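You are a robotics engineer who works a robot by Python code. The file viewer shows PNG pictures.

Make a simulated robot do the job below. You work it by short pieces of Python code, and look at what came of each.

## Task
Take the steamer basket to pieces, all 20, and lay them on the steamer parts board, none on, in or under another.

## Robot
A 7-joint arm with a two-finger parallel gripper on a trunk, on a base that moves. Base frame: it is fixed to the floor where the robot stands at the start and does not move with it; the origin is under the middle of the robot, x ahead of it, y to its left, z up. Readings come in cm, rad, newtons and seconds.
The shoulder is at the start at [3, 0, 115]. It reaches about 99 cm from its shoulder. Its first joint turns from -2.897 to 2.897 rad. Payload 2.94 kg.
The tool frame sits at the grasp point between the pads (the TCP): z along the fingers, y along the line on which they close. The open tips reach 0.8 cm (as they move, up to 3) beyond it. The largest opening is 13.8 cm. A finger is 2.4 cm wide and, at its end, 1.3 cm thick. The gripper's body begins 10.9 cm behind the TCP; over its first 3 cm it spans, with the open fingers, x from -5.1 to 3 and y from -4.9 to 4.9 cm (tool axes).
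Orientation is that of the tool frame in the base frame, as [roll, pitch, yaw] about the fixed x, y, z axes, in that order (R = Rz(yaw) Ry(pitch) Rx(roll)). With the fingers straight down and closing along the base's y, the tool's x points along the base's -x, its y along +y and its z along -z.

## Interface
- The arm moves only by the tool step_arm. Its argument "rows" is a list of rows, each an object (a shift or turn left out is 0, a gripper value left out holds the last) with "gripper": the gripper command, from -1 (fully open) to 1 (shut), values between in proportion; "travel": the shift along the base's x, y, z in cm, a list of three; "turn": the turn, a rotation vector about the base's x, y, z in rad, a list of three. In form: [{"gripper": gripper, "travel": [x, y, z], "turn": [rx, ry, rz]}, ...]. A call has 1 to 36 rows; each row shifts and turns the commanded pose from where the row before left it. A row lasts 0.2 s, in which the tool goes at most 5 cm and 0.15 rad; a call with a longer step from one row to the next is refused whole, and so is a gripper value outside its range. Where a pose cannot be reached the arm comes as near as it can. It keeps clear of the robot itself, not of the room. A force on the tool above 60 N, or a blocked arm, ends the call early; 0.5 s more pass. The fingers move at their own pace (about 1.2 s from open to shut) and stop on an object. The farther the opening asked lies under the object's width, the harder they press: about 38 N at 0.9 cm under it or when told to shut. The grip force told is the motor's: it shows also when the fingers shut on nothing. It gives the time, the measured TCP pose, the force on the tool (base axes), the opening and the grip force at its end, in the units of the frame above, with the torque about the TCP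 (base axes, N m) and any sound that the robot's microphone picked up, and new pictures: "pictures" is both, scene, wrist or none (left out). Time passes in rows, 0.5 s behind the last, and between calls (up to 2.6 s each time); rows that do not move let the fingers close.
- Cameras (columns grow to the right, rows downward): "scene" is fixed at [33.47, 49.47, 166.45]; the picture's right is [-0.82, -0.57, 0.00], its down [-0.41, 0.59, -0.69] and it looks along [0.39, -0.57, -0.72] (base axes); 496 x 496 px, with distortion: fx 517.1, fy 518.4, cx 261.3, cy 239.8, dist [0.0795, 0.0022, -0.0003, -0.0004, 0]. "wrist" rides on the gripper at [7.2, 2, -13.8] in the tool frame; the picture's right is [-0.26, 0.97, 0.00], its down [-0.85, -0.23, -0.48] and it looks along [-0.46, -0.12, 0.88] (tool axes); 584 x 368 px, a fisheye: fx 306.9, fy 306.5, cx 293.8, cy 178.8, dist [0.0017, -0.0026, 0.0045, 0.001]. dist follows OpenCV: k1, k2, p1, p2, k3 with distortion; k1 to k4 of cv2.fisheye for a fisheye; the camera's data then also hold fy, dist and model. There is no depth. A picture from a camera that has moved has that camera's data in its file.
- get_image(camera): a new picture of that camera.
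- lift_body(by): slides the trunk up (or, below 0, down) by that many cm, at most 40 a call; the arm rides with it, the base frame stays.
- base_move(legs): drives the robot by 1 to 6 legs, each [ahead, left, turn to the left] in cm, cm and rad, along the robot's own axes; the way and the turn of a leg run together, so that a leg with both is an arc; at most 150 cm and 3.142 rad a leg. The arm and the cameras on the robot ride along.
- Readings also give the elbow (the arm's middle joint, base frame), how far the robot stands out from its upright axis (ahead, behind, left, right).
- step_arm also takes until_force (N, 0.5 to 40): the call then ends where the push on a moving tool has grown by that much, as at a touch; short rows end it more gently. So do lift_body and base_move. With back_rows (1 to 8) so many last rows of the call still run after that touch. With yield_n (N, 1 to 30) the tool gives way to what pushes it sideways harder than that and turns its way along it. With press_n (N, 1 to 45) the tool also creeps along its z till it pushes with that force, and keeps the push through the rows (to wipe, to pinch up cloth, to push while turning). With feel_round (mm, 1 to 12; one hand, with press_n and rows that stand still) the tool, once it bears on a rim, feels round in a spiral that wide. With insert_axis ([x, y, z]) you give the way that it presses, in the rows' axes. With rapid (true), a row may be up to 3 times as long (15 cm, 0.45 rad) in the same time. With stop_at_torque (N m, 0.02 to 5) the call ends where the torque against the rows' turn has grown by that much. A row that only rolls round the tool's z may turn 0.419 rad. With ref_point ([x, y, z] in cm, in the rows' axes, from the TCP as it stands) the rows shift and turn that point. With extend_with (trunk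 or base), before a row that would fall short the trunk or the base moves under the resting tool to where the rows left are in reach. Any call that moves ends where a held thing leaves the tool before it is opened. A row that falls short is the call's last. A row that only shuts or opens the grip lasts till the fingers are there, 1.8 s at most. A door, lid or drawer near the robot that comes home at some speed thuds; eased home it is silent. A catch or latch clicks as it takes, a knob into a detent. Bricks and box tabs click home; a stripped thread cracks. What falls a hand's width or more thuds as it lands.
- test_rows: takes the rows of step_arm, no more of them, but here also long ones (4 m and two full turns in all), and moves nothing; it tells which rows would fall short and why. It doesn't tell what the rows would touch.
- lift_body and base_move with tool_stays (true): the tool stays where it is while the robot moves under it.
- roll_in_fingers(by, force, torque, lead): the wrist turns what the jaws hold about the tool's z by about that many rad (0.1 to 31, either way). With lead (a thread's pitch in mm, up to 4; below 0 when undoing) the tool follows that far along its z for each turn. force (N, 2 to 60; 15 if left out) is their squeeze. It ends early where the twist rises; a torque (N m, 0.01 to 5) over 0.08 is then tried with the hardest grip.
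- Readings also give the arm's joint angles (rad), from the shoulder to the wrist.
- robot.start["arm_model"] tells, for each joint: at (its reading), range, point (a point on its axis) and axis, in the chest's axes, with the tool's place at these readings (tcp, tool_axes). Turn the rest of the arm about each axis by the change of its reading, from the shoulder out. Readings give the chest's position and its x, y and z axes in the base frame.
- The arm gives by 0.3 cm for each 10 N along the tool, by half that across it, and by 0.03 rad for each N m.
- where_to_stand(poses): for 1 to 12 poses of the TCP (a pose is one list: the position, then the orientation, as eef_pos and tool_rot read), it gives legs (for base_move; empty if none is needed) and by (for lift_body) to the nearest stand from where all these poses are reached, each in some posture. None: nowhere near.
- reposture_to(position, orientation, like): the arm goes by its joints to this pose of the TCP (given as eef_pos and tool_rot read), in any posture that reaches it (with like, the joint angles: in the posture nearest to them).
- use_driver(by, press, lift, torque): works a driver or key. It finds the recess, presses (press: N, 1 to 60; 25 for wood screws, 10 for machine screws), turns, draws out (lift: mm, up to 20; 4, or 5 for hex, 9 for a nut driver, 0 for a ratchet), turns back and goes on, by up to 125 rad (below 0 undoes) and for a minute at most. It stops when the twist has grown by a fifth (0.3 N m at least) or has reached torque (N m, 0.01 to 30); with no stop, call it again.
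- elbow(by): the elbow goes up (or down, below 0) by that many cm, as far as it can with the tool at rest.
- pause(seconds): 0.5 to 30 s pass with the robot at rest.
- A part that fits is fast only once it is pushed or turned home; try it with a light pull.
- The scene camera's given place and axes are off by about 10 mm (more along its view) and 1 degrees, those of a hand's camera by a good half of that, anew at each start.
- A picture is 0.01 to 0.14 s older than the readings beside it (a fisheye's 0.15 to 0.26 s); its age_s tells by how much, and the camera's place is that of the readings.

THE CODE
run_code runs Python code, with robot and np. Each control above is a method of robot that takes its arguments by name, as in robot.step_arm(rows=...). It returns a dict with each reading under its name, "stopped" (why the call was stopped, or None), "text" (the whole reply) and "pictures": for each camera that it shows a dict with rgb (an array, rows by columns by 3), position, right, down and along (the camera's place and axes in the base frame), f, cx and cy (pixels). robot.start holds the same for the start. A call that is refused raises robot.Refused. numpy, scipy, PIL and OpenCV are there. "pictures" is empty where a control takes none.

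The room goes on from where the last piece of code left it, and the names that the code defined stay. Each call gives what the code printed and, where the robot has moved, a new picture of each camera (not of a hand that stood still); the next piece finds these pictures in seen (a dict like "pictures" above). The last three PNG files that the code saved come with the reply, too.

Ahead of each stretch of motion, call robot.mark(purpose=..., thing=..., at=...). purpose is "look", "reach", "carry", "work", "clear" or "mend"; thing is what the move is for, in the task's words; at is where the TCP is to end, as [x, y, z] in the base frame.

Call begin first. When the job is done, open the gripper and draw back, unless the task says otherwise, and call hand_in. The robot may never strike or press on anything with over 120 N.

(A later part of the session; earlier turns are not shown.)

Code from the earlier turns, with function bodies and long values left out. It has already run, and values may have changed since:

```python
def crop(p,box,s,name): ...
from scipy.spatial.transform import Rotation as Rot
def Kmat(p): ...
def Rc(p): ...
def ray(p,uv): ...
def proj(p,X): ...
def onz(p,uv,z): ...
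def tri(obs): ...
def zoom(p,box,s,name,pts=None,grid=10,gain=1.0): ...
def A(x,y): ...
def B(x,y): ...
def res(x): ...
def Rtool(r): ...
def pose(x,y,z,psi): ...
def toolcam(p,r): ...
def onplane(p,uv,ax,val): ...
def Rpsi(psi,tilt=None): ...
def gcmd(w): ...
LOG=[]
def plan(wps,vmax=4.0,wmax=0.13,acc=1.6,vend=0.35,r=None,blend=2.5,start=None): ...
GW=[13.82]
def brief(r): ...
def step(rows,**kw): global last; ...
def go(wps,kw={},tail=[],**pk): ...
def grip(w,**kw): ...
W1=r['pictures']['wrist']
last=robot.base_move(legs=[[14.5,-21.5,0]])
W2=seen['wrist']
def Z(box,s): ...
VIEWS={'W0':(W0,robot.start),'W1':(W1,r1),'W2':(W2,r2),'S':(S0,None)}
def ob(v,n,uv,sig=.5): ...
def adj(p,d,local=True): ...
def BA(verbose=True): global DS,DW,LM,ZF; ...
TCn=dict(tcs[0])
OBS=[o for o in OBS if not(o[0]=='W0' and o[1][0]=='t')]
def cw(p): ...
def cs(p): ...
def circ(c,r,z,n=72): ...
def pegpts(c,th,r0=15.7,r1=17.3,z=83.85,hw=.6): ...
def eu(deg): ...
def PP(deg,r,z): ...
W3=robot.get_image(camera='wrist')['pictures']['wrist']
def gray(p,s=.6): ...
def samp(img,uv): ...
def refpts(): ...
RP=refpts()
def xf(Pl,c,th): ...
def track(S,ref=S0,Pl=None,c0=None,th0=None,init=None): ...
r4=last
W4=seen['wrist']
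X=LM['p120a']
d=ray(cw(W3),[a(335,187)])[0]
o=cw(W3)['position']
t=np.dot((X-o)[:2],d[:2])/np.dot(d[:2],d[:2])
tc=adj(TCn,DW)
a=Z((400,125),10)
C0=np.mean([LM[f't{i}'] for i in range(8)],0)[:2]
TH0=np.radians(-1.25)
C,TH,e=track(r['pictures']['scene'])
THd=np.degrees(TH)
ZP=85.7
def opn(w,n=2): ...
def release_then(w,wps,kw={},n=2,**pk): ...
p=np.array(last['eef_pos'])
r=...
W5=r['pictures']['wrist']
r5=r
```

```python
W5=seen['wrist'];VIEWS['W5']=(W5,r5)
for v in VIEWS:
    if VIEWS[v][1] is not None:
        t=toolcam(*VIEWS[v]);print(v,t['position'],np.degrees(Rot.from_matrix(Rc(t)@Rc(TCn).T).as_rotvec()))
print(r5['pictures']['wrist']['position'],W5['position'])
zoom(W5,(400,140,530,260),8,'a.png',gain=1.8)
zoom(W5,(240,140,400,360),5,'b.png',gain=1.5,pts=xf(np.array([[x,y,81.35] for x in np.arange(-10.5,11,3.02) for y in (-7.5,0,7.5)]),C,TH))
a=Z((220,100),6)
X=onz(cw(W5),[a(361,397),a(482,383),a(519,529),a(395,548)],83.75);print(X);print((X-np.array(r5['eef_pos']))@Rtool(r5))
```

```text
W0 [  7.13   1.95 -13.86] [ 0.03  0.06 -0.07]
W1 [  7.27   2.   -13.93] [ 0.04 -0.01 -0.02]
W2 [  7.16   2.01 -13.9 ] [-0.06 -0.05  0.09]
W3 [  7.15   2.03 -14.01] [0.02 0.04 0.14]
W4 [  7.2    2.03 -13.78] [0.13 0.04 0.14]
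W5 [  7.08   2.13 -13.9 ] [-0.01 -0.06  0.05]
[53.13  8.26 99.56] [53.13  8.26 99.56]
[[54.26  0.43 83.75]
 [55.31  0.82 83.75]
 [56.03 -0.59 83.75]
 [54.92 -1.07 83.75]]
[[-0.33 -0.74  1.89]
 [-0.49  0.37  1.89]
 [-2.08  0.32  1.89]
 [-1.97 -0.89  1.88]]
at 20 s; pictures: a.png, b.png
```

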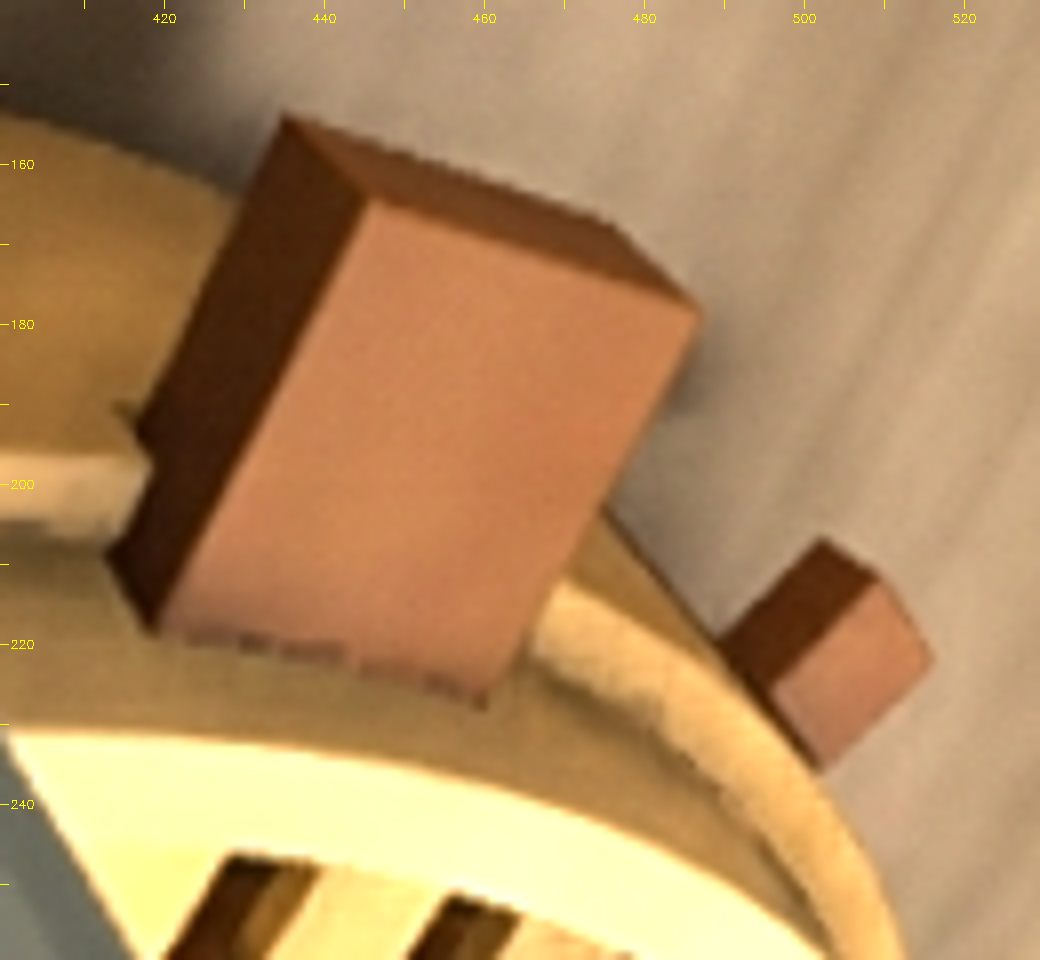

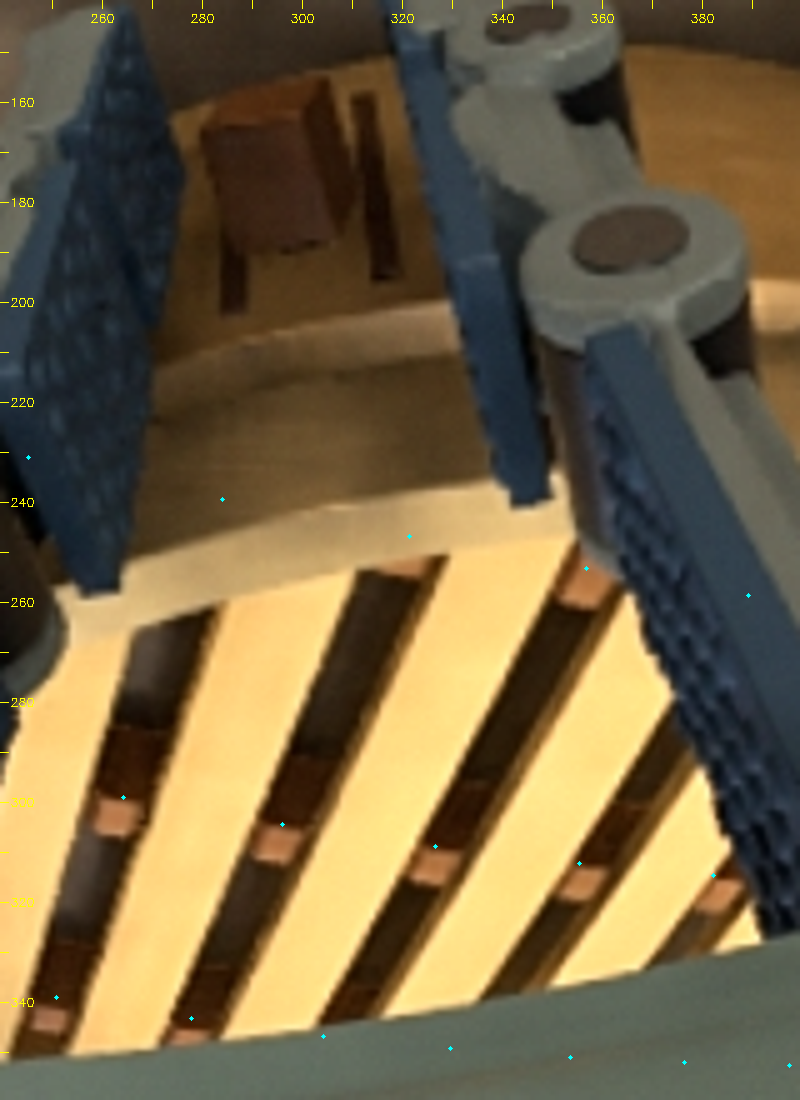

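```python
def unmove(p,c,th):
    Rz=Rot.from_euler('z',TH0-th).as_matrix();q=dict(p)
    q['position']=Rz@(p['position']-np.r_[c,0])+np.r_[C0,0]
    for k in('right','down','along'):q[k]=Rz@p[k]
    return q
c,th,e=track(seen['scene']);print(c,np.degrees(th))
VIEWS['W5']=(unmove(W5,c,th),r5)
a=Z((400,140),8);ob('W5','l90a',a(372,205));ob('W5','l90b',a(702,310))
a=Z((220,100),6);ob('W5','p120a',a(361,397),1);ob('W5','p120b',a(482,383),1)
a=Z((240,140),5)
for i,q in enumerate([(118,817),(276,843),(433,865),(578,882)]): ob('W5',f't{i}',a(*q),.6)
BA()
```

```text
[ 63.33 -14.18] -1.331975385948794
W0 [('corner', 0.8), ('bat1', 0.2), ('bat2', 0.5), ('k1', 0.2), ('k2', 0.3), ('t2', 0.3), ('t3', 0.3), ('t4', 0.4), ('t5', 0.5), ('t6', 0.4), ('t7', 0.2), ('p240a', 0.1), ('p240b', 0.4)]
W1 [('p180a', 0.7), ('p180b', 0.8), ('p120a', 0.3), ('p120b', 0.3), ('l90a', 2.4), ('l90b', 2.7), ('corner', 0.5), ('bat1', 0.5), ('bat2', 0.3), ('k1', 0.1), ('k2', 0.2), ('bl', 0.3), ('tl', 0.3)]
W2 [('t0', 1.8), ('t1', 1.5), ('t2', 0.9), ('t3', 0.6), ('t4', 0.1), ('t5', 0.2), ('t6', 0.0), ('t7', 0.1), ('p180a', 0.1), ('p180b', 0.2), ('p120a', 0.7), ('p120b', 0.4), ('l90a', 1.0), ('l90b', 1.5), ('corner', 0.5), ('bat1', 0.5), ('bat2', 0.2), ('k1', 0.2), ('k2', 0.4), ('p240a', 0.4), ('p240b', 0.1), ('bl', 0.3), ('tl', 0.1)]
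S [('t0', 2.7), ('t1', 2.3), ('t2', 1.4), ('t3', 1.0), ('t4', 0.2), ('t5', 0.1), ('t6', 0.1), ('t7', 0.1), ('p180a', 1.1), ('p180b', 0.5), ('p120a', 0.9), ('p120b', 1.0), ('l90a', 3.0), ('l90b', 3.9), ('corner', 1.4), ('bat1', 0.2), ('bat2', 0.2), ('k1', 0.1), ('k2', 0.6)]
W3 [('p180a', 0.5), ('p180b', 0.7), ('p120a', 0.4), ('p120b', 0.7), ('l90a', 0.3), ('l90b', 0.8), ('corner', 0.5), ('bat1', 0.3), ('bat2', 0.2), ('k2', 0.2), ('p240a', 0.2), ('p240b', 0.2), ('t1', 0.4), ('t2', 0.3), ('t3', 0.4), ('t4', 0.4), ('t5', 0.4), ('t6', 0.3)]
W4 [('bl', 0.0), ('tl', 0.3)]
W5 [('l90a', 1.1), ('l90b', 1.3), ('p120a', 16.8), ('p120b', 12.7), ('t0', 4.1), ('t1', 4.1), ('t2', 4.9), ('t3', 3.8)]
fing [[-0.3, -0.4], [0.0, -0.7], [2.2, -2.2], [2.9, -1.2], [0.7, 0.3], [1.1, -0.5], [0.8, 0.1], [-0.0, 0.7], [0.3, 0.6], [-0.5, -0.6], [-3.4, 1.2], [-2.9, 3.7], [0.7, -0.0], [1.0, 0.7], [0.2, -0.4], [2.3, 0.1], [0.9, 0.3], [0.1, 0.2]]
DW [0.21 0.18 0.7 ] [ 0.07 -0.99  0.17] DS [-0.24  0.02 -0.48] [0.38 0.2  0.16] {'zc': np.float64(2.79396788950317), 'zc3': np.float64(2.8026785781353607), 'zo': np.float64(0.7438514291183512), 'zo2': np.float64(-2.4273551837118736), 'zo3': np.float64(-6.408523494508222)} 1.1357319947467048
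sd [0.06 0.08 0.12] [0.19 0.2  0.11] lm sd [0.16 0.16 0.23]
bat1 [ 47.43 -49.12  79.87]
bat2 [ 47.7  -40.22  79.6 ]
bl [48.99 24.6  77.84]
corner [ 46.69 -59.27  79.28]
k1 [ 52.35 -42.85  79.  ]
k2 [ 55.31 -34.13  78.82]
l90a [62.54  3.45 86.21]
l90b [65.28  3.22 86.41]
p120a [55.06  0.39 83.55]
p120b [56.11  1.01 83.43]
p180a [ 46.58 -14.55  83.88]
p180b [ 46.62 -13.34  83.87]
p240a [ 54.55 -29.05  83.57]
p240b [ 55.41 -29.55  83.76]
t0 [ 53.95 -14.42  80.38]
t1 [ 56.9  -14.42  80.66]
t2 [ 59.77 -14.45  80.94]
t3 [ 62.69 -14.53  81.12]
t4 [ 65.58 -14.59  81.19]
t5 [ 68.56 -14.68  81.21]
t6 [ 71.62 -14.77  81.23]
t7 [ 74.66 -14.88  81.13]
tl [47.82 28.87 76.53]
at 20 s; pictures: none, as the robot has not moved
```

```python
print(C0,np.degrees(TH0),c,np.degrees(th),W5['position'],VIEWS['W5'][0]['position'])
print([o for o in OBS if o[0]=='W5'])
sav=[o for o in OBS if o[0]=='W5'];OBS=[o for o in OBS if o[0]!='W5']
BA(False)
for o in sav: print(o[1],o[2],proj(cw(VIEWS['W5'][0]),LM[o[1]]),proj(cw(W5),LM[o[1]]))
```

```text
[ 64.04 -14.21] -1.25 [ 63.33 -14.18] -1.331975385948794 [53.13  8.26 99.56] [53.81  8.21 99.56]
[('W5', 'l90a', array([446.  , 165.12]), 0.5), ('W5', 'l90b', array([487.25, 178.25]), 0.5), ('W5', 'p120a', array([279.67, 165.67]), 1), ('W5', 'p120b', array([299.83, 163.33]), 1), ('W5', 't0', array([263.1, 302.9]), 0.6), ('W5', 't1', array([294.7, 308.1]), 0.6), ('W5', 't2', array([326.1, 312.5]), 0.6), ('W5', 't3', array([355.1, 315.9]), 0.6)]
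DW [0.02 0.21 0.7 ] [ 0.08 -0.26  0.16] DS [ 0.02 -0.53 -0.44] [ 0.01 -0.03  0.17] {'zc': np.float64(2.7368632166295495), 'zc3': np.float64(2.7416467534521516), 'zo': np.float64(0.7352931015066198), 'zo2': np.float64(-2.444583018894201), 'zo3': np.float64(-6.4234513447735)} 1.1364678356881632
sd [0.06 0.08 0.12] [0.19 0.18 0.11] lm sd [0.16 0.15 0.22]
l90a [446.   165.12] [[449.63 158.92]] [[459.5  162.56]]
l90b [487.25 178.25] [[489.05 173.64]] [[497.02 176.7 ]]
p120a [279.67 165.67] [[283.86 162.63]] [[295.8  165.94]]
p120b [299.83 163.33] [[305.01 155.73]] [[316.84 159.09]]
t0 [263.1 302.9] [[230.72 292.72]] [[238.48 294.56]]
t1 [294.7 308.1] [[263.57 300.02]] [[271.27 301.59]]
t2 [326.1 312.5] [[296.66 305.29]] [[304.1  306.57]]
t3 [355.1 315.9] [[327.98 309.96]] [[335.04 310.95]]
at 20 s; pictures: none, as the robot has not moved
```

```python
for o in sav:
    n=o[1]
    if n[0]=='t': n=f't{int(n[1])+1}'
    ob('W5',n,o[2],o[3]*(1.5 if n[0]!='t' else 1))
BA()
```

```text
W0 [('corner', 0.6), ('bat1', 0.2), ('bat2', 0.4), ('k1', 0.2), ('k2', 0.3), ('t2', 0.2), ('t3', 0.1), ('t4', 0.2), ('t5', 0.2), ('t6', 0.2), ('t7', 0.1), ('p240a', 0.1), ('p240b', 0.5)]
W1 [('p180a', 0.3), ('p180b', 0.4), ('p120a', 0.5), ('p120b', 0.9), ('l90a', 0.8), ('l90b', 0.0), ('corner', 0.3), ('bat1', 0.3), ('bat2', 0.1), ('k1', 0.3), ('k2', 0.0), ('bl', 0.2), ('tl', 0.3)]
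W2 [('t0', 0.1), ('t1', 0.4), ('t2', 0.0), ('t3', 0.1), ('t4', 0.2), ('t5', 0.1), ('t6', 0.1), ('t7', 0.1), ('p180a', 0.2), ('p180b', 0.1), ('p120a', 0.2), ('p120b', 0.4), ('l90a', 0.4), ('l90b', 0.2), ('corner', 0.3), ('bat1', 0.3), ('bat2', 0.3), ('k1', 0.1), ('k2', 0.4), ('p240a', 0.3), ('p240b', 0.1), ('bl', 0.2), ('tl', 0.2)]
S [('t0', 0.2), ('t1', 0.4), ('t2', 0.1), ('t3', 0.3), ('t4', 0.2), ('t5', 0.1), ('t6', 0.1), ('t7', 0.1), ('p180a', 0.9), ('p180b', 0.3), ('p120a', 0.8), ('p120b', 0.8), ('l90a', 0.8), ('l90b', 0.2), ('corner', 0.8), ('bat1', 0.4), ('bat2', 0.4), ('k1', 0.3), ('k2', 0.5)]
W3 [('p180a', 0.7), ('p180b', 0.6), ('p120a', 0.2), ('p120b', 0.2), ('l90a', 0.4), ('l90b', 0.2), ('corner', 0.3), ('bat1', 0.5), ('bat2', 0.3), ('k2', 0.3), ('p240a', 0.2), ('p240b', 0.2), ('t1', 0.1), ('t2', 0.1), ('t3', 0.2), ('t4', 0.3), ('t5', 0.2), ('t6', 0.1)]
W4 [('bl', 0.0), ('tl', 0.2)]
W5 [('l90a', 0.5), ('l90b', 0.3), ('p120a', 1.8), ('p120b', 1.9), ('t1', 0.7), ('t2', 0.0), ('t3', 0.1), ('t4', 0.4)]
fing [[-0.9, -0.7], [-0.6, -0.8], [1.7, -2.2], [2.2, -1.4], [0.4, 0.5], [0.8, -0.5], [0.6, -0.2], [0.1, 0.6], [0.8, 1.3], [-0.2, -0.1], [-3.1, 0.3], [-2.2, 3.1], [0.3, -0.2], [0.4, 0.7], [-0.1, -0.5], [1.8, 0.0], [0.4, 0.3], [-0.2, 0.1]]
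DW [0.02 0.2  0.68] [ 0.08 -0.28  0.19] DS [ 0.13 -0.5  -0.07] [0.04 0.02 0.19] {'zc': np.float64(2.755817524918327), 'zc3': np.float64(2.762015036086349), 'zo': np.float64(0.7355822351857245), 'zo2': np.float64(-2.4478251958072343), 'zo3': np.float64(-6.430670620382096)} 1.1384327658737416
sd [0.05 0.07 0.12] [0.16 0.17 0.11] lm sd [0.14 0.14 0.21]
bat1 [ 47.59 -48.83  79.6 ]
bat2 [ 47.82 -39.89  79.47]
bl [48.79 24.61 78.57]
corner [ 46.91 -59.05  78.85]
k1 [ 52.44 -42.48  78.89]
k2 [ 55.34 -33.74  78.84]
l90a [62.79  3.8  86.33]
l90b [65.74  3.74 86.36]
p120a [55.03  0.54 83.87]
p120b [56.01  1.1  83.86]
p180a [ 46.6  -14.37  83.98]
p180b [ 46.64 -13.16  83.99]
p240a [ 54.53 -28.72  83.65]
p240b [ 55.4  -29.22  83.83]
t0 [ 53.36 -14.    81.45]
t1 [ 56.41 -14.08  81.47]
t2 [ 59.38 -14.14  81.49]
t3 [ 62.39 -14.22  81.5 ]
t4 [ 65.36 -14.28  81.52]
t5 [ 68.37 -14.35  81.53]
t6 [ 71.4  -14.43  81.55]
t7 [ 74.41 -14.51  81.48]
tl [47.61 28.73 77.41]
at 20 s; pictures: none, as the robot has not moved
```

```python
CMD=[np.array(last['eef_pos']),Rot.from_euler('xyz',last['tool_rot'])]
def step(rows,**kw):
    global last
    last=robot.step_arm(rows=rows,**kw);LOG.append(last)
    for w in rows:
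        CMD[0]=CMD[0]+np.array(w.get('travel',[0,0,0]));CMD[1]=Rot.from_rotvec(w.get('turn',[0,0,0]))*CMD[1]
    m=np.array(last['eef_pos']);Rm=Rot.from_euler('xyz',last['tool_rot']);d=m-CMD[0]
    k=1. if (last['stopped'] or 'yield_n' in kw or 'press_n' in kw) else .4
    CMD[0]=CMD[0]+k*d;CMD[1]=Rot.from_rotvec(k*(Rm*CMD[1].inv()).as_rotvec())*CMD[1]
    brief(last);print('    off',d);return last
def brief(r):
    e=Rot.from_euler('xyz',r['tool_rot'])*Rpsi(0).inv()
    print('t',r['time_s'],'pos',r['eef_pos'],'rot',np.degrees(e.as_rotvec()).round(1),'F',r['contact_force'],'T',r['ft_torque'],'w',r['width'],'gf',r['grip_force'],'stop',r['stopped'])
    extra=[l for l in r['text'].split('\n') if l.split(':')[0] not in('time_s','eef_pos','tool_rot','contact_force','ft_torque','width','grip_force','joint angles','elbow','trunk travel left (down, up)','robot x, y, heading','stands out','chest position','chest axes') and not l.startswith('joints allow') and not l.startswith('stopped')]
    if extra: print('   ',extra)
def go(wps,kw={},tail=[],pre=[],**pk):
    rows,g=plan(wps,start=CMD,**pk);r=step(pre+rows+tail,**kw);GW[0]=g;return r
def release_then(w,wps,kw={},n=2,**pk): return go(wps,kw=kw,pre=opn(w,n),**pk)
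C0=np.mean([LM[f't{i}'] for i in range(8)],0)[:2];TH0=np.radians(-1.35)
RP[:,2]+=.17
def upd(S):
    global C,TH,THd
    C,TH,e=track(S);THd=np.degrees(TH);print('basket',C,round(THd,2),round(e,1))
upd(seen['scene'])
a=Z((220,100),6)
X=onz(cw(W5),[a(361,397),a(482,383),a(519,529),a(395,548)],83.95);print((X-CMD[0])@CMD[1].as_matrix(),X[:2].mean(0),PP(120,17.3,0))
def pull(deg,L=4.6):
    v=np.array([.3,.5,.6,.6,.6,.6,.7,.7]);v*=L/v.sum()
    return step([{'travel':list(eu(deg)*s)} for s in v],until_force=15,pictures='both')
tgt=np.r_[X[:2,:2].mean(0),ZP]
go([(tgt,Rpsi(-60+THd),2.0)]);grip(.5)
robot.mark(purpose='work',thing='second peg',at=list(tgt+eu(120)*4.6))
r=pull(120);upd(r['pictures']['scene'])
zoom(r['pictures']['wrist'],(230,110,370,290),6,'a.png',gain=2.2)
```

```text
basket [ 63.18 -14.22] -1.43 7.5
[[-0.23 -0.7   1.69]
 [-0.39  0.39  1.69]
 [-1.96  0.33  1.69]
 [-1.85 -0.85  1.68]] [54.76  0.73 83.95] [54.91  0.97  0.  ]
t 20.6 pos [54.95, 0.67, 85.63] rot [ -0.2   0.1 -61.7] F [-1.1, 0.8, 0.7] T [0.0, -0.01, -0.04] w 1.99 gf 0.1 stop None
    off [ 0.19 -0.06 -0.07]
t 21.4 pos [54.95, 0.68, 85.62] rot [ -0.2   0.1 -61.7] F [0.2, 0.4, -0.2] T [0.02, -0.01, 0.0] w 1.3 gf 30.3 stop None
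    ['mean force: [-0.08, -0.04, 0.09]']
    off [ 0.11 -0.02 -0.05]
t 23.7 pos [52.82, 4.88, 85.65] rot [ -0.2   0.1 -61.7] F [-0.3, -0.2, 0.3] T [0.01, 0.01, -0.02] w 1.3 gf 29.9 stop None
    off [ 0.14  0.15 -0.  ]
basket [ 63.18 -14.21] -1.47 7.1
at 24 s; pictures: scene, wrist, a.png
```

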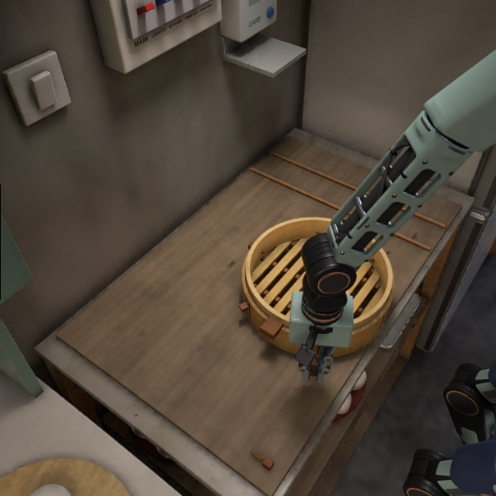

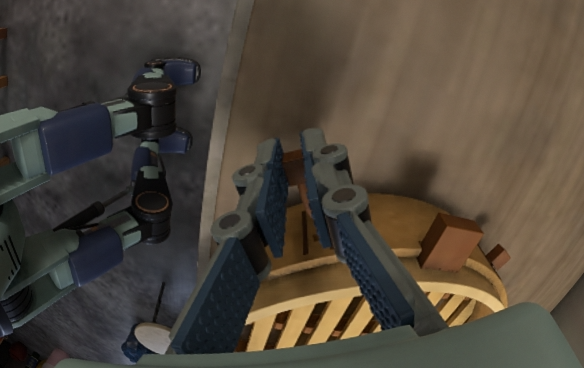

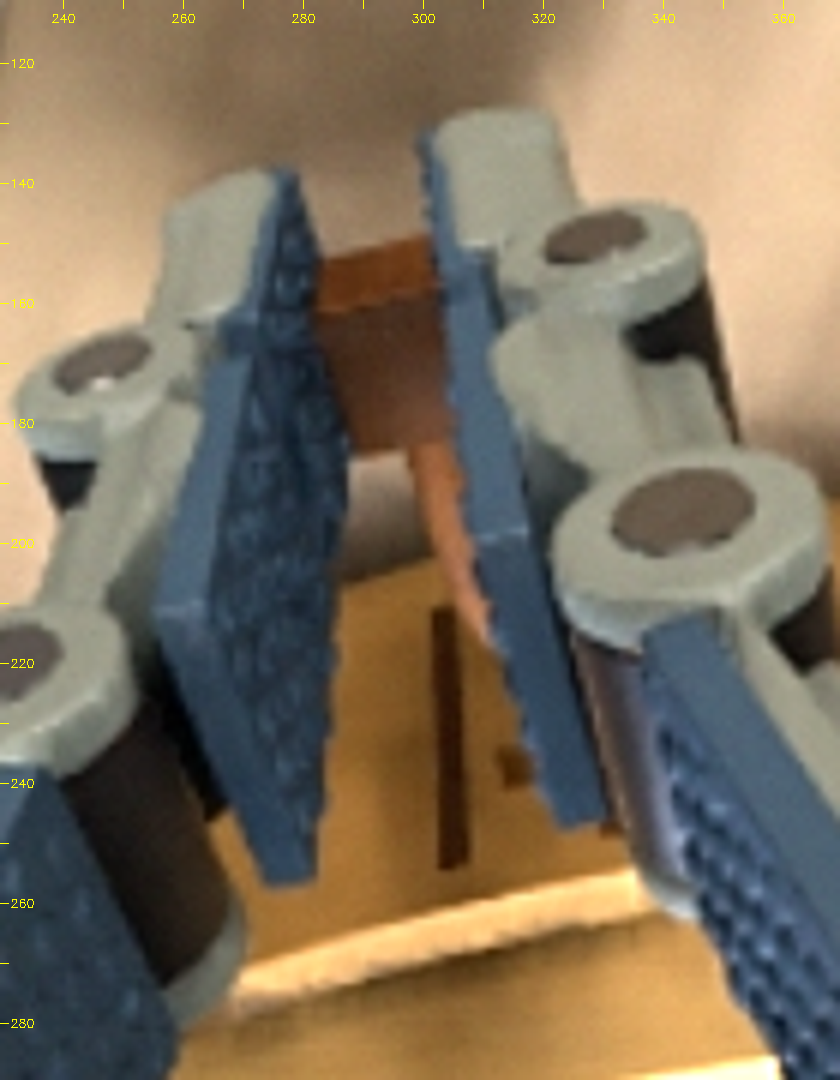

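```python
ZB=82.2
robot.mark(purpose='carry',thing='second peg',at=[51,17.4,ZB])
go([((51,17.4,84.6),Rpsi(-1)),((51,17.4,ZB),)],blend=2,vend=.2)
robot.mark(purpose='reach',thing='third peg',at=list(PP(60,17.25,ZP)))
p=CMD[0].copy()
r=release_then(2.3,[(p+[0,0,4.0],None,2.3),(PP(60,21.5,ZP+.6),Rpsi(60+THd),2.8),(PP(60,17.3,ZP),None,2.6)],kw=dict(pictures='both'),vend=.2)
upd(r['pictures']['scene'])
zoom(cw(r['pictures']['wrist']),(200,70,400,250),6,'a.png',pts=np.r_[pegpts(C,TH,z=83.95),circ(C,14.75,87.4,120)],gain=1.6)
zoom(cs(r['pictures']['scene']),(200,250,300,350),10,'b.png',gain=1.6)
```

```text
t 26.5 pos [50.95, 17.27, 82.15] rot [ 0.3 -0.1 -1.1] F [-0.3, -0.2, -1.3] T [0.02, 0.0, 0.0] w 1.3 gf 29.6 stop None
    off [-0.05 -0.13 -0.05]
t 30.2 pos [72.06, 0.59, 85.84] rot [-0.1 -0.1 58.6] F [0.6, -0.2, -0.4] T [0.01, -0.01, -0.03] w 2.68 gf 0.0 stop None
    off [-0.16  0.05  0.14]
basket [ 63.2  -14.22] -1.52 6.1
at 30 s; pictures: scene, wrist, a.png, b.png
```

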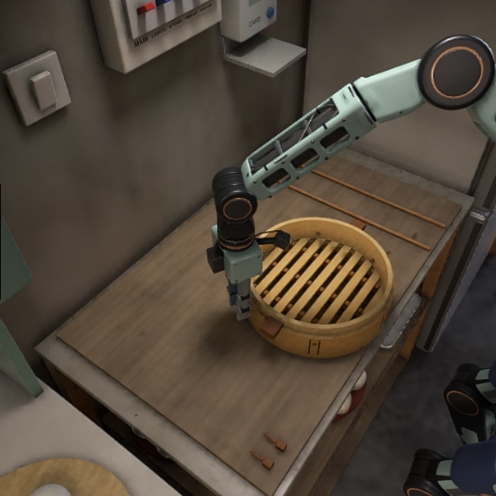

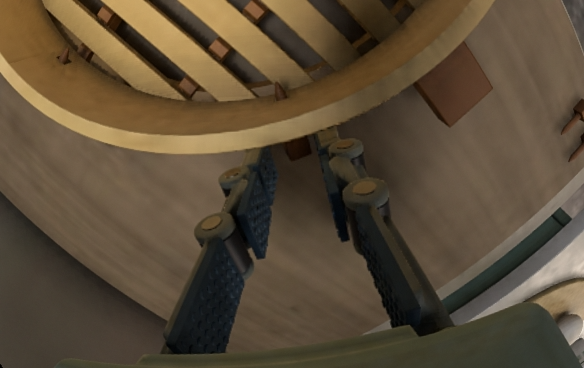

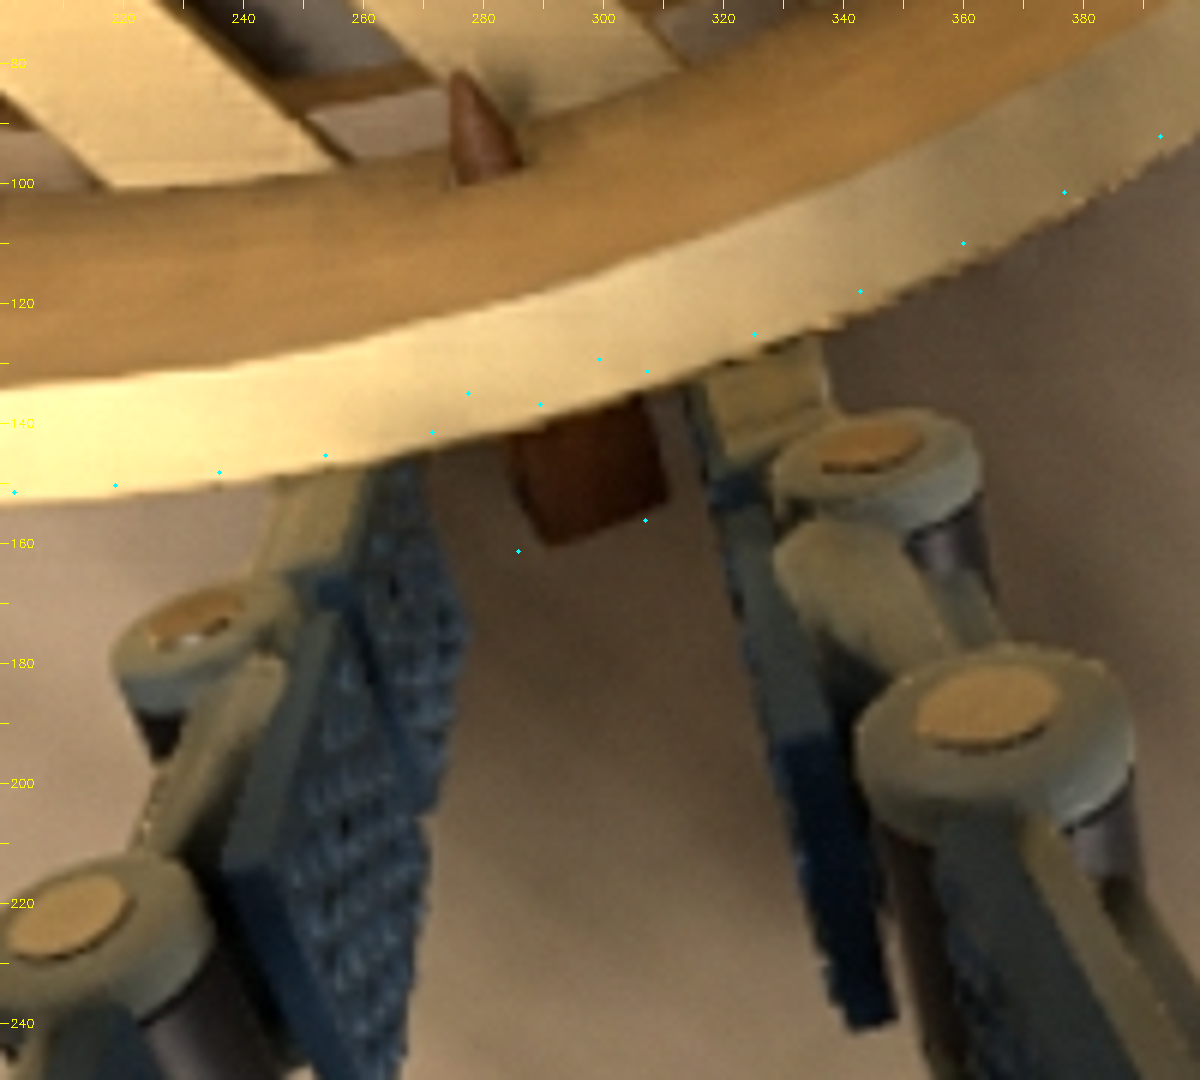

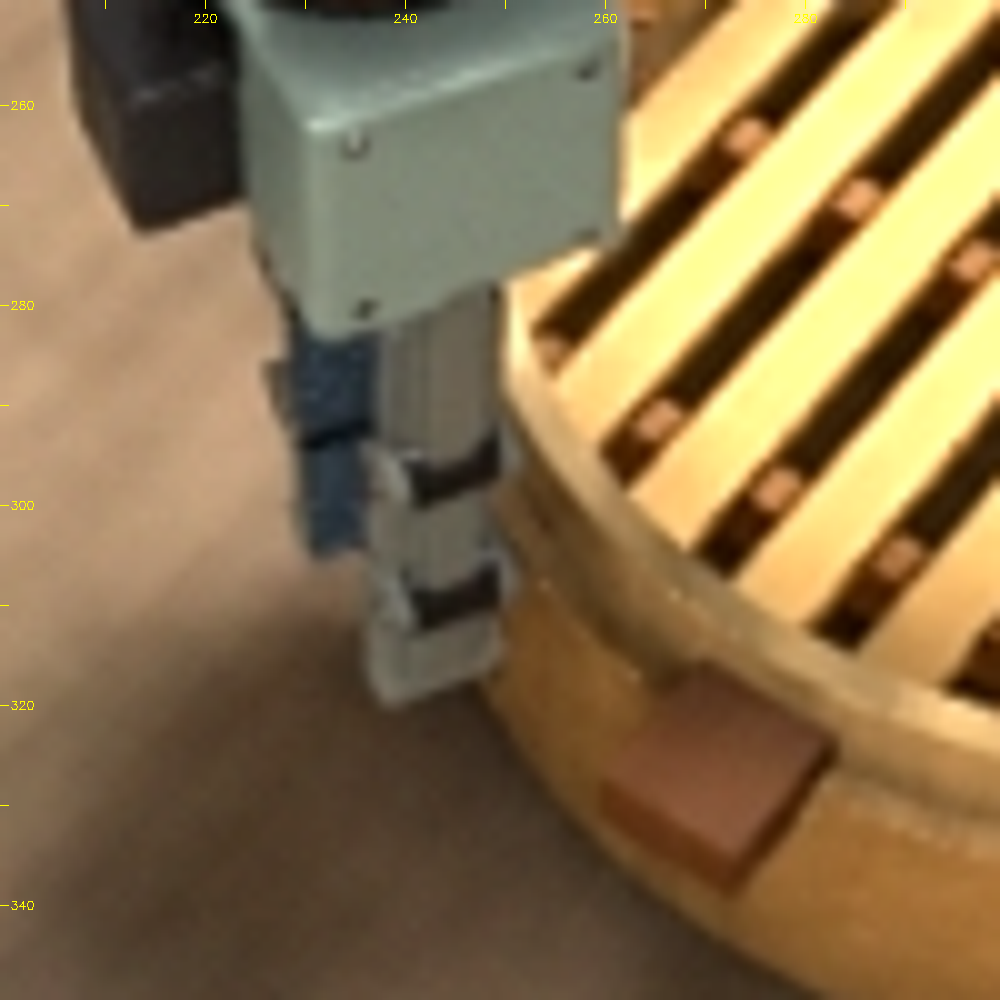

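```python
def pegoff(r,uvs):
    X=onz(cw(r['pictures']['wrist']),uvs,83.95);d=(X.mean(0)-np.array(r['eef_pos']))@Rtool(r);print('peg end in tool',d,X.mean(0));return d
def closeon(d,w=.5,dz=0):
    t=CMD[1].apply([d[0],d[1],0]);t[2]=dz;GW[0]=w
    return step([{'travel':list(t),'gripper':gcmd(1.9)},{'gripper':gcmd(w)}])
a=Z((200,70),6);d=pegoff(r,[a(548,547),a(670,500)])
closeon([d[0]*.5,d[1]*.9])
robot.mark(purpose='work',thing='third peg',at=list(CMD[0]+eu(60)*4.6))
r=pull(60);upd(r['pictures']['scene'])
```

```text
peg end in tool [0.02 0.09 1.89] [71.98  0.62 83.95]
t 31.3 pos [72.13, 0.58, 85.79] rot [-0.1 -0.1 58.5] F [-0.9, 0.9, 1.1] T [0.02, 0.06, -0.03] w 1.32 gf 28.8 stop None
    off [ 0.05 -0.02  0.03]
t 33.6 pos [74.61, 4.44, 85.83] rot [-0.1 -0.1 58.5] F [-0.6, -0.1, -0.6] T [0.01, 0.01, 0.02] w 1.32 gf 28.4 stop None
    off [ 0.1  -0.07  0.06]
basket [ 63.21 -14.25] -1.6 4.7
at 34 s; pictures: scene, wrist
```

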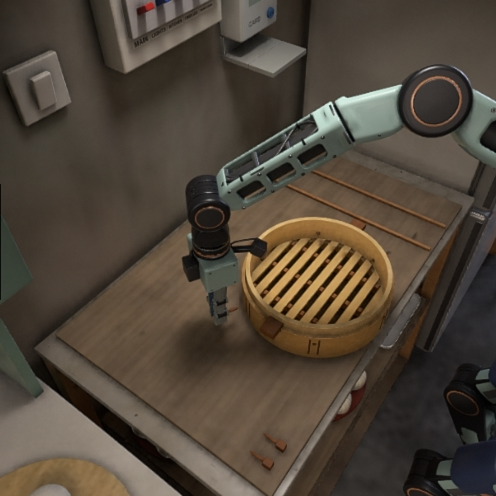

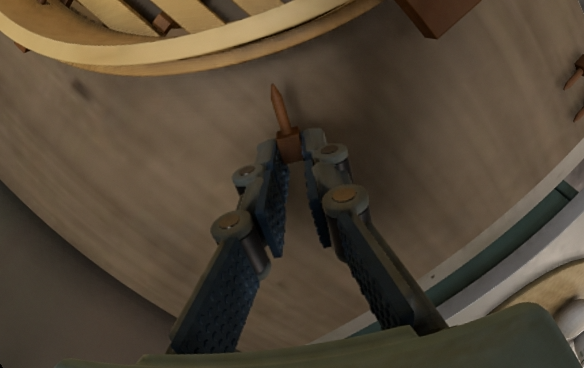

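```python
robot.mark(purpose='carry',thing='third peg',at=[55.7,13.8,ZB])
go([((71,9.5,85.8),Rpsi(40)),((55.7,13.8,84.6),Rpsi(-1)),((55.7,13.8,ZB),)],blend=3,vend=.2)
robot.mark(purpose='reach',thing='fourth peg',at=list(PP(0,17.25,ZP)))
p=CMD[0].copy()
r=release_then(2.3,[(p+[0,0,4.0],None,2.3),((63,7,93),None,2.7),(PP(0,18.8,92.6),Rpsi(THd),2.7),(PP(0,17.9,87.5),),(PP(0,17.35,ZP),None,2.6)],kw=dict(pictures='both'),vend=.2)
upd(r['pictures']['scene'])
zoom(cw(r['pictures']['wrist']),(200,70,400,250),6,'a.png',pts=np.r_[pegpts(C,TH,z=83.95),circ(C,14.75,87.4,120)],gain=1.6)
```

```text
t 36.3 pos [55.69, 13.83, 82.12] rot [-0.  -0.3 -1.3] F [-0.4, -0.9, 0.8] T [0.03, -0.01, 0.02] w 1.32 gf 27.9 stop None
    off [-0.01  0.03 -0.08]
t 40.8 pos [80.54, -14.68, 85.71] rot [ 0.1 -0.2 -1.5] F [0.0, 0.3, 1.1] T [-0.01, -0.02, 0.05] w 2.66 gf 0.5 stop None
    off [-0.02  0.05  0.01]
basket [ 63.2 -14.2] -1.63 5.8
at 41 s; pictures: scene, wrist, a.png
```

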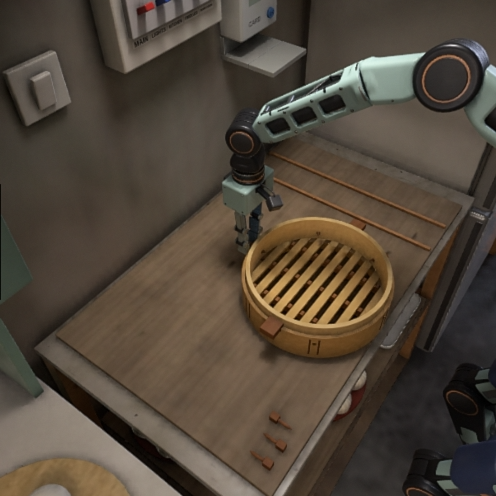

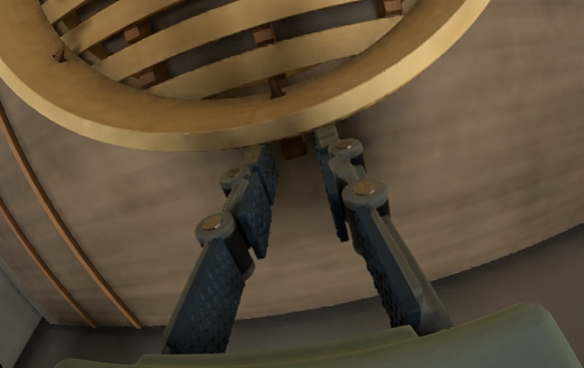

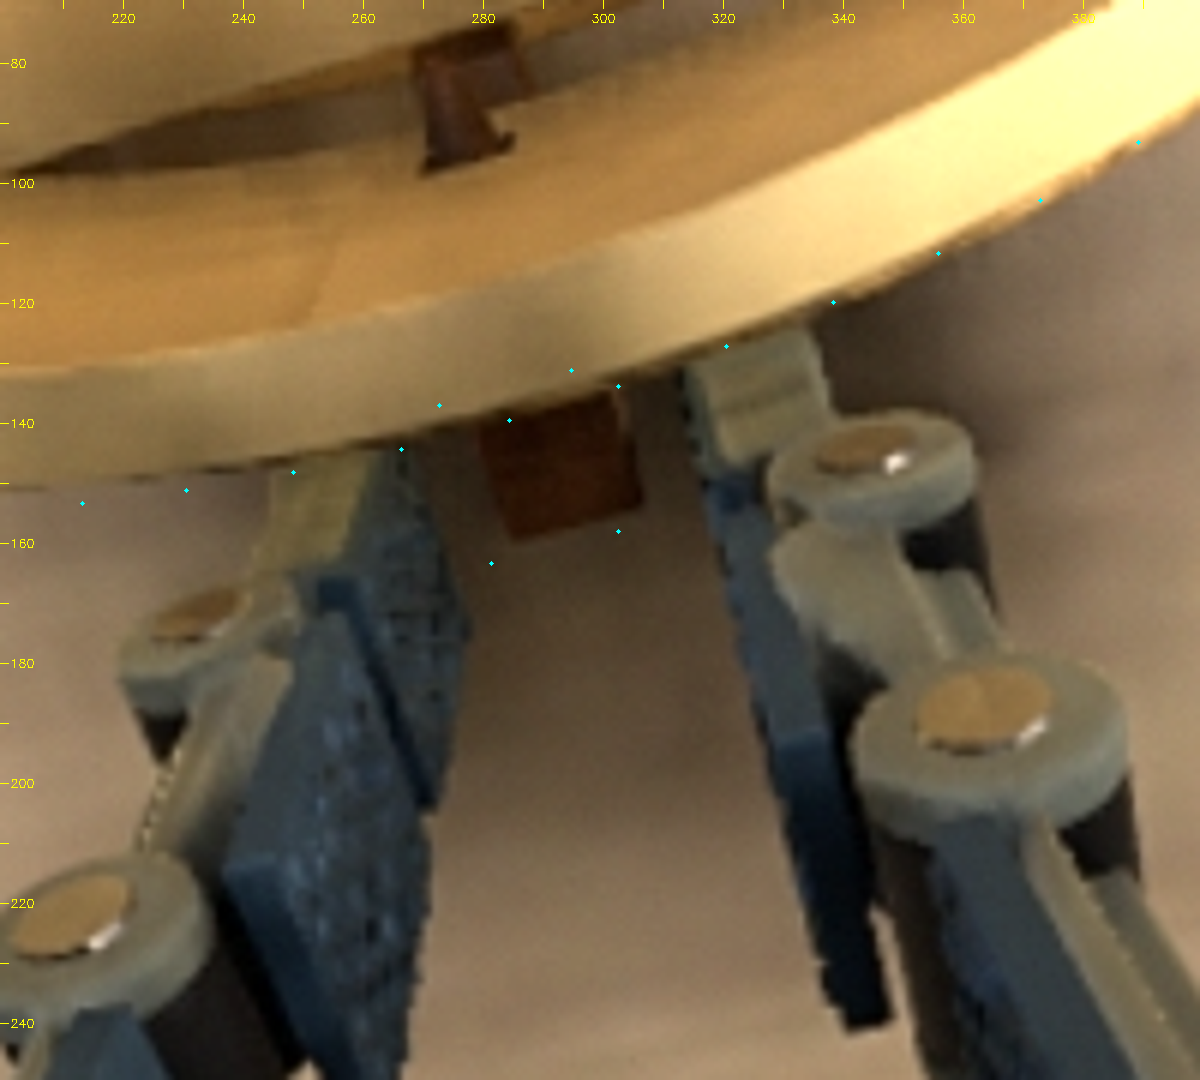

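```python
a=Z((200,70),6);d=pegoff(r,[a(513,542),a(643,507)])
WF=r['pictures']['wrist']
print(robot.test_rows(rows=[{'travel':list(eu(0)*4.6)},{'travel':[2,-7,-3]}])['text'])
closeon([d[0]*.7,d[1]*.9])
robot.mark(purpose='work',thing='fourth peg',at=list(CMD[0]+eu(0)*4.4))
r=pull(0,4.4);upd(r['pictures']['scene'])
```

```text
peg end in tool [0.22 0.24 1.76] [ 80.33 -14.43  83.95]
every row is in reach
t 41.9 pos [80.42, -14.47, 85.75] rot [ 0.1 -0.2 -1.5] F [0.1, -0.3, 1.0] T [0.0, 0.03, -0.03] w 1.32 gf 27.3 stop None
    off [0.02 0.02 0.05]
t 44.3 pos [84.76, -14.55, 85.76] rot [ 0.1 -0.2 -1.5] F [0.0, -0.2, 0.4] T [0.01, 0.0, -0.01] w 1.32 gf 27.5 stop None
    off [-0.05  0.06  0.04]
basket [ 63.21 -14.21] -1.63 5.4
at 44 s; pictures: scene, wrist
```

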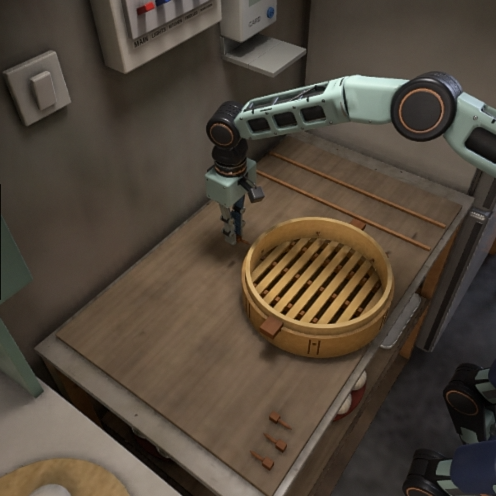

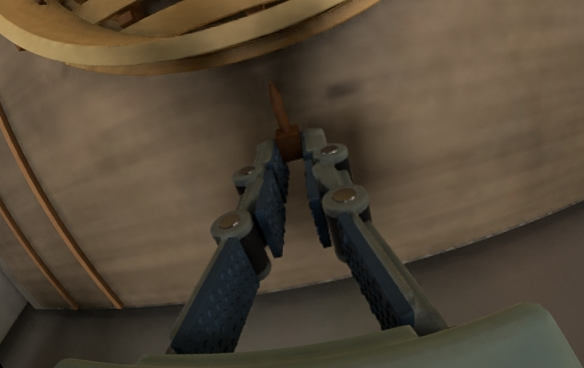

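```python
robot.mark(purpose='carry',thing='fourth peg',at=[55.7,10.2,ZB])
p=CMD[0].copy()
go([(p+[0,1.5,7],Rpsi(-1)),((62,6.5,92.8),),((55.7,10.2,87),),((55.7,10.2,ZB),)],blend=3,vend=.2)
robot.mark(purpose='reach',thing='fifth peg',at=list(PP(300,17.25,ZP)))
p=CMD[0].copy()
r=release_then(2.2,[(p+[0,0,4.0],None,2.2),((57,5,93),None,2.7),(PP(300,18.8,92.6),Rpsi(-60+THd),2.7),(PP(300,17.9,87.5),),(PP(300,17.3,ZP),None,2.6)],kw=dict(pictures='both'),vend=.2)
upd(r['pictures']['scene'])
zoom(cw(r['pictures']['wrist']),(200,70,400,250),6,'a.png',pts=np.r_[pegpts(C,TH,z=83.95),circ(C,14.75,87.4,120)],gain=1.6)
```

```text
t 47.9 pos [55.72, 10.14, 82.24] rot [ 0.1  0.2 -1. ] F [-0.7, 0.2, -0.1] T [0.0, 0.0, -0.03] w 1.32 gf 28.0 stop None
    off [ 0.02 -0.06  0.04]
t 52.4 pos [71.38, -29.56, 85.62] rot [  0.    0.1 -61.5] F [0.0, 0.2, 0.4] T [0.04, -0.01, -0.02] w 2.66 gf 0.0 stop None
    off [-0.05 -0.13 -0.08]
basket [ 63.21 -14.22] -1.6 1.8
at 52 s; pictures: scene, wrist, a.png
```

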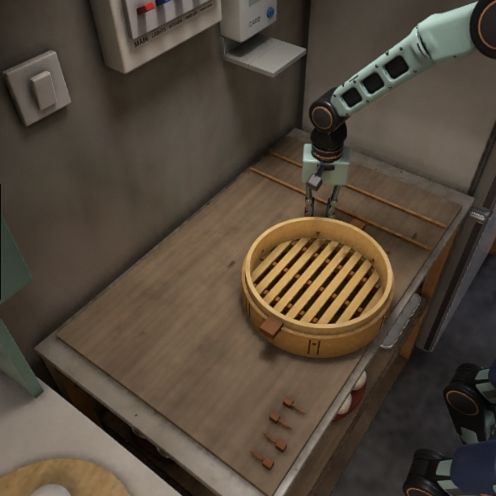

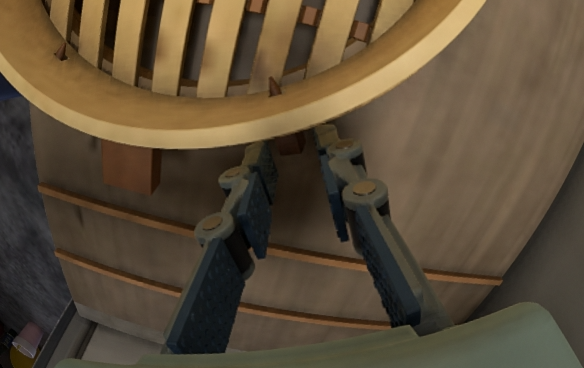

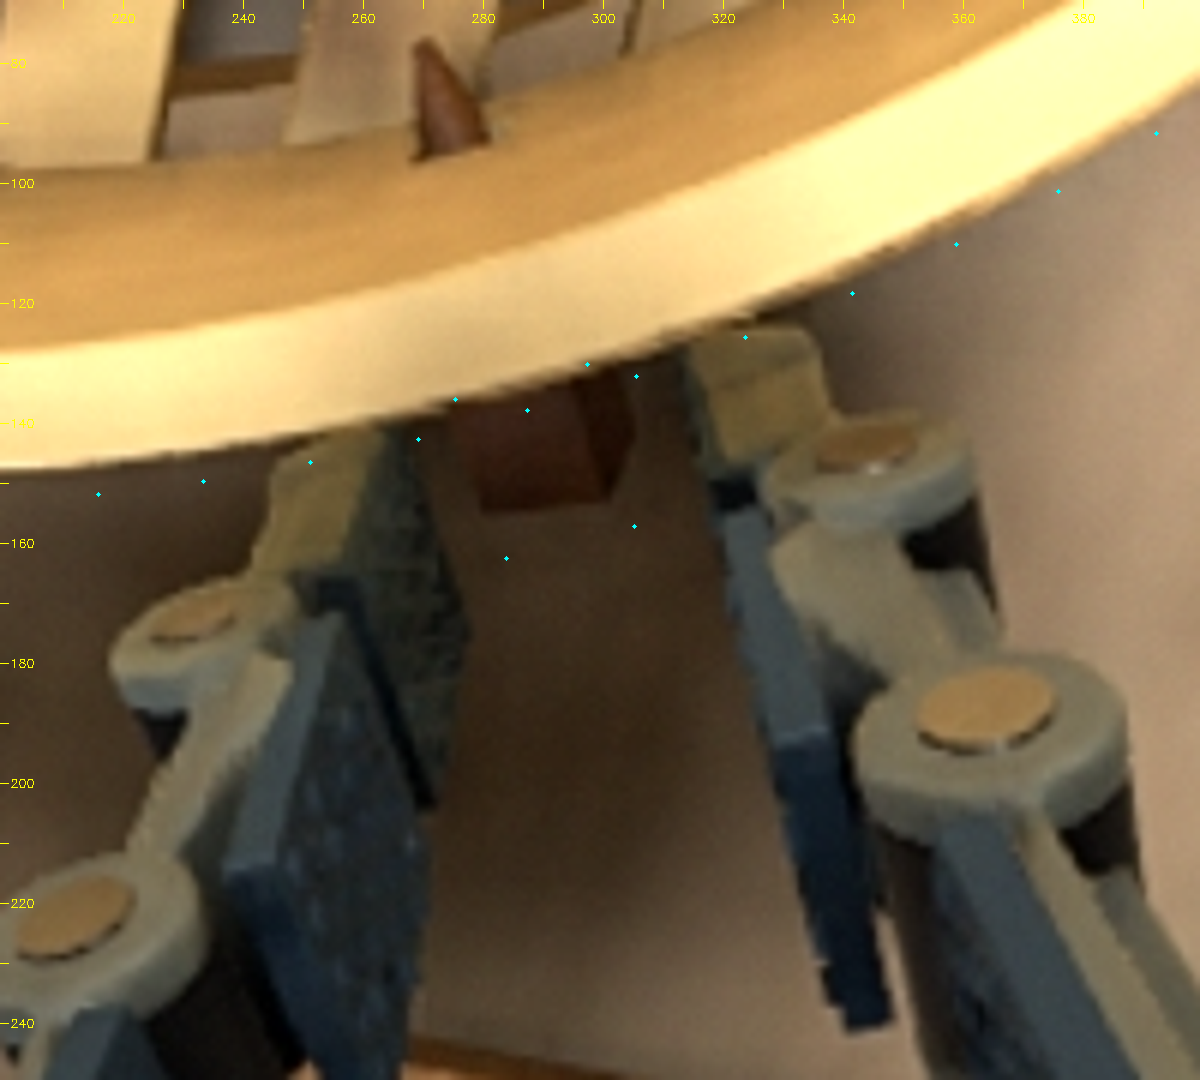

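```python
a=Z((200,70),6);d=pegoff(r,[a(480,513),a(609,502)])
tip=onz(cw(r['pictures']['wrist']),[a(427,40)],83.35)[0];print((tip-np.array(r['eef_pos']))@Rtool(r))
W300=r['pictures']['wrist']
closeon([.3,.0])
robot.mark(purpose='work',thing='fifth peg',at=list(CMD[0]+eu(300)*4.4))
r=pull(300,4.4);upd(r['pictures']['scene'])
```

```text
peg end in tool [ 0.48 -0.01  1.67] [ 71.14 -29.14  83.95]
[4.7  0.14 2.28]
t 53.1 pos [71.19, -29.21, 85.69] rot [  0.   -0.  -61.5] F [0.7, -2.7, 0.0] T [-0.08, -0.05, 0.01] w 1.33 gf 28.5 stop None
    off [-0.08  0.01  0.02]
t 55.4 pos [73.35, -32.98, 85.66] rot [  0.    0.1 -61.5] F [-0.3, 0.4, 0.3] T [-0.01, -0.02, 0.0] w 1.33 gf 28.4 stop None
    off [ 0.02  0.11 -0.02]
basket [ 63.21 -14.23] -1.59 1.7
at 55 s; pictures: scene, wrist
```

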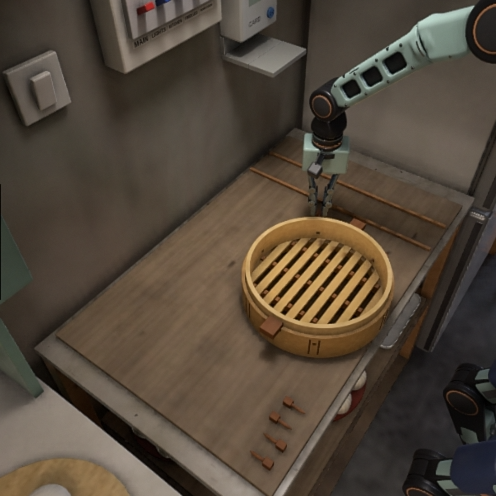

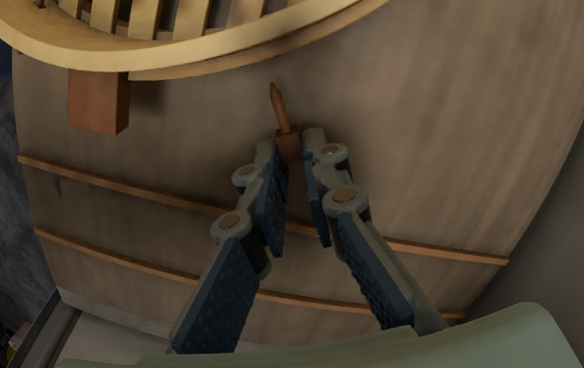

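```python
robot.mark(purpose='carry',thing='fifth peg',at=[55.7,6.6,ZB])
p=CMD[0].copy()
go([(p+[0,0,7.2],Rpsi(-56)),((56.5,5,92.8),Rpsi(-1)),((55.7,6.6,87),),((55.7,6.6,ZB),)],blend=3,vend=.2)
robot.mark(purpose='reach',thing='sixth peg',at=list(PP(240,17.25,ZP)))
p=CMD[0].copy()
r=release_then(2.2,[(p+[0,0,4.0],None,2.2),((55.5,4,93),None,2.7),(PP(240,18.8,92.6),Rpsi(60+THd),2.7),(PP(240,17.9,87.5),),(PP(240,17.2,ZP),None,2.6)],kw=dict(pictures='both'),vend=.2)
upd(r['pictures']['scene'])
zoom(cw(r['pictures']['wrist']),(220,100,400,280),6,'a.png',pts=pegpts(C,TH,z=83.95),gain=2)
```

```text
t 59.3 pos [55.7, 6.76, 81.86] rot [ 0.1 -0.  -1.2] F [0.1, -0.4, 1.4] T [-0.02, -0.02, 0.01] w 1.33 gf 27.8 stop None
    off [ 0.    0.16 -0.34]
t 63.8 pos [54.26, -28.94, 85.78] rot [-0.1 -0.1 58.5] F [0.3, -0.2, -0.6] T [0.02, 0.0, 0.04] w 2.58 gf 0.2 stop None
    off [ 0.06 -0.06  0.08]
basket [ 63.22 -14.23] -1.59 1.8
at 64 s; pictures: scene, wrist, a.png
```

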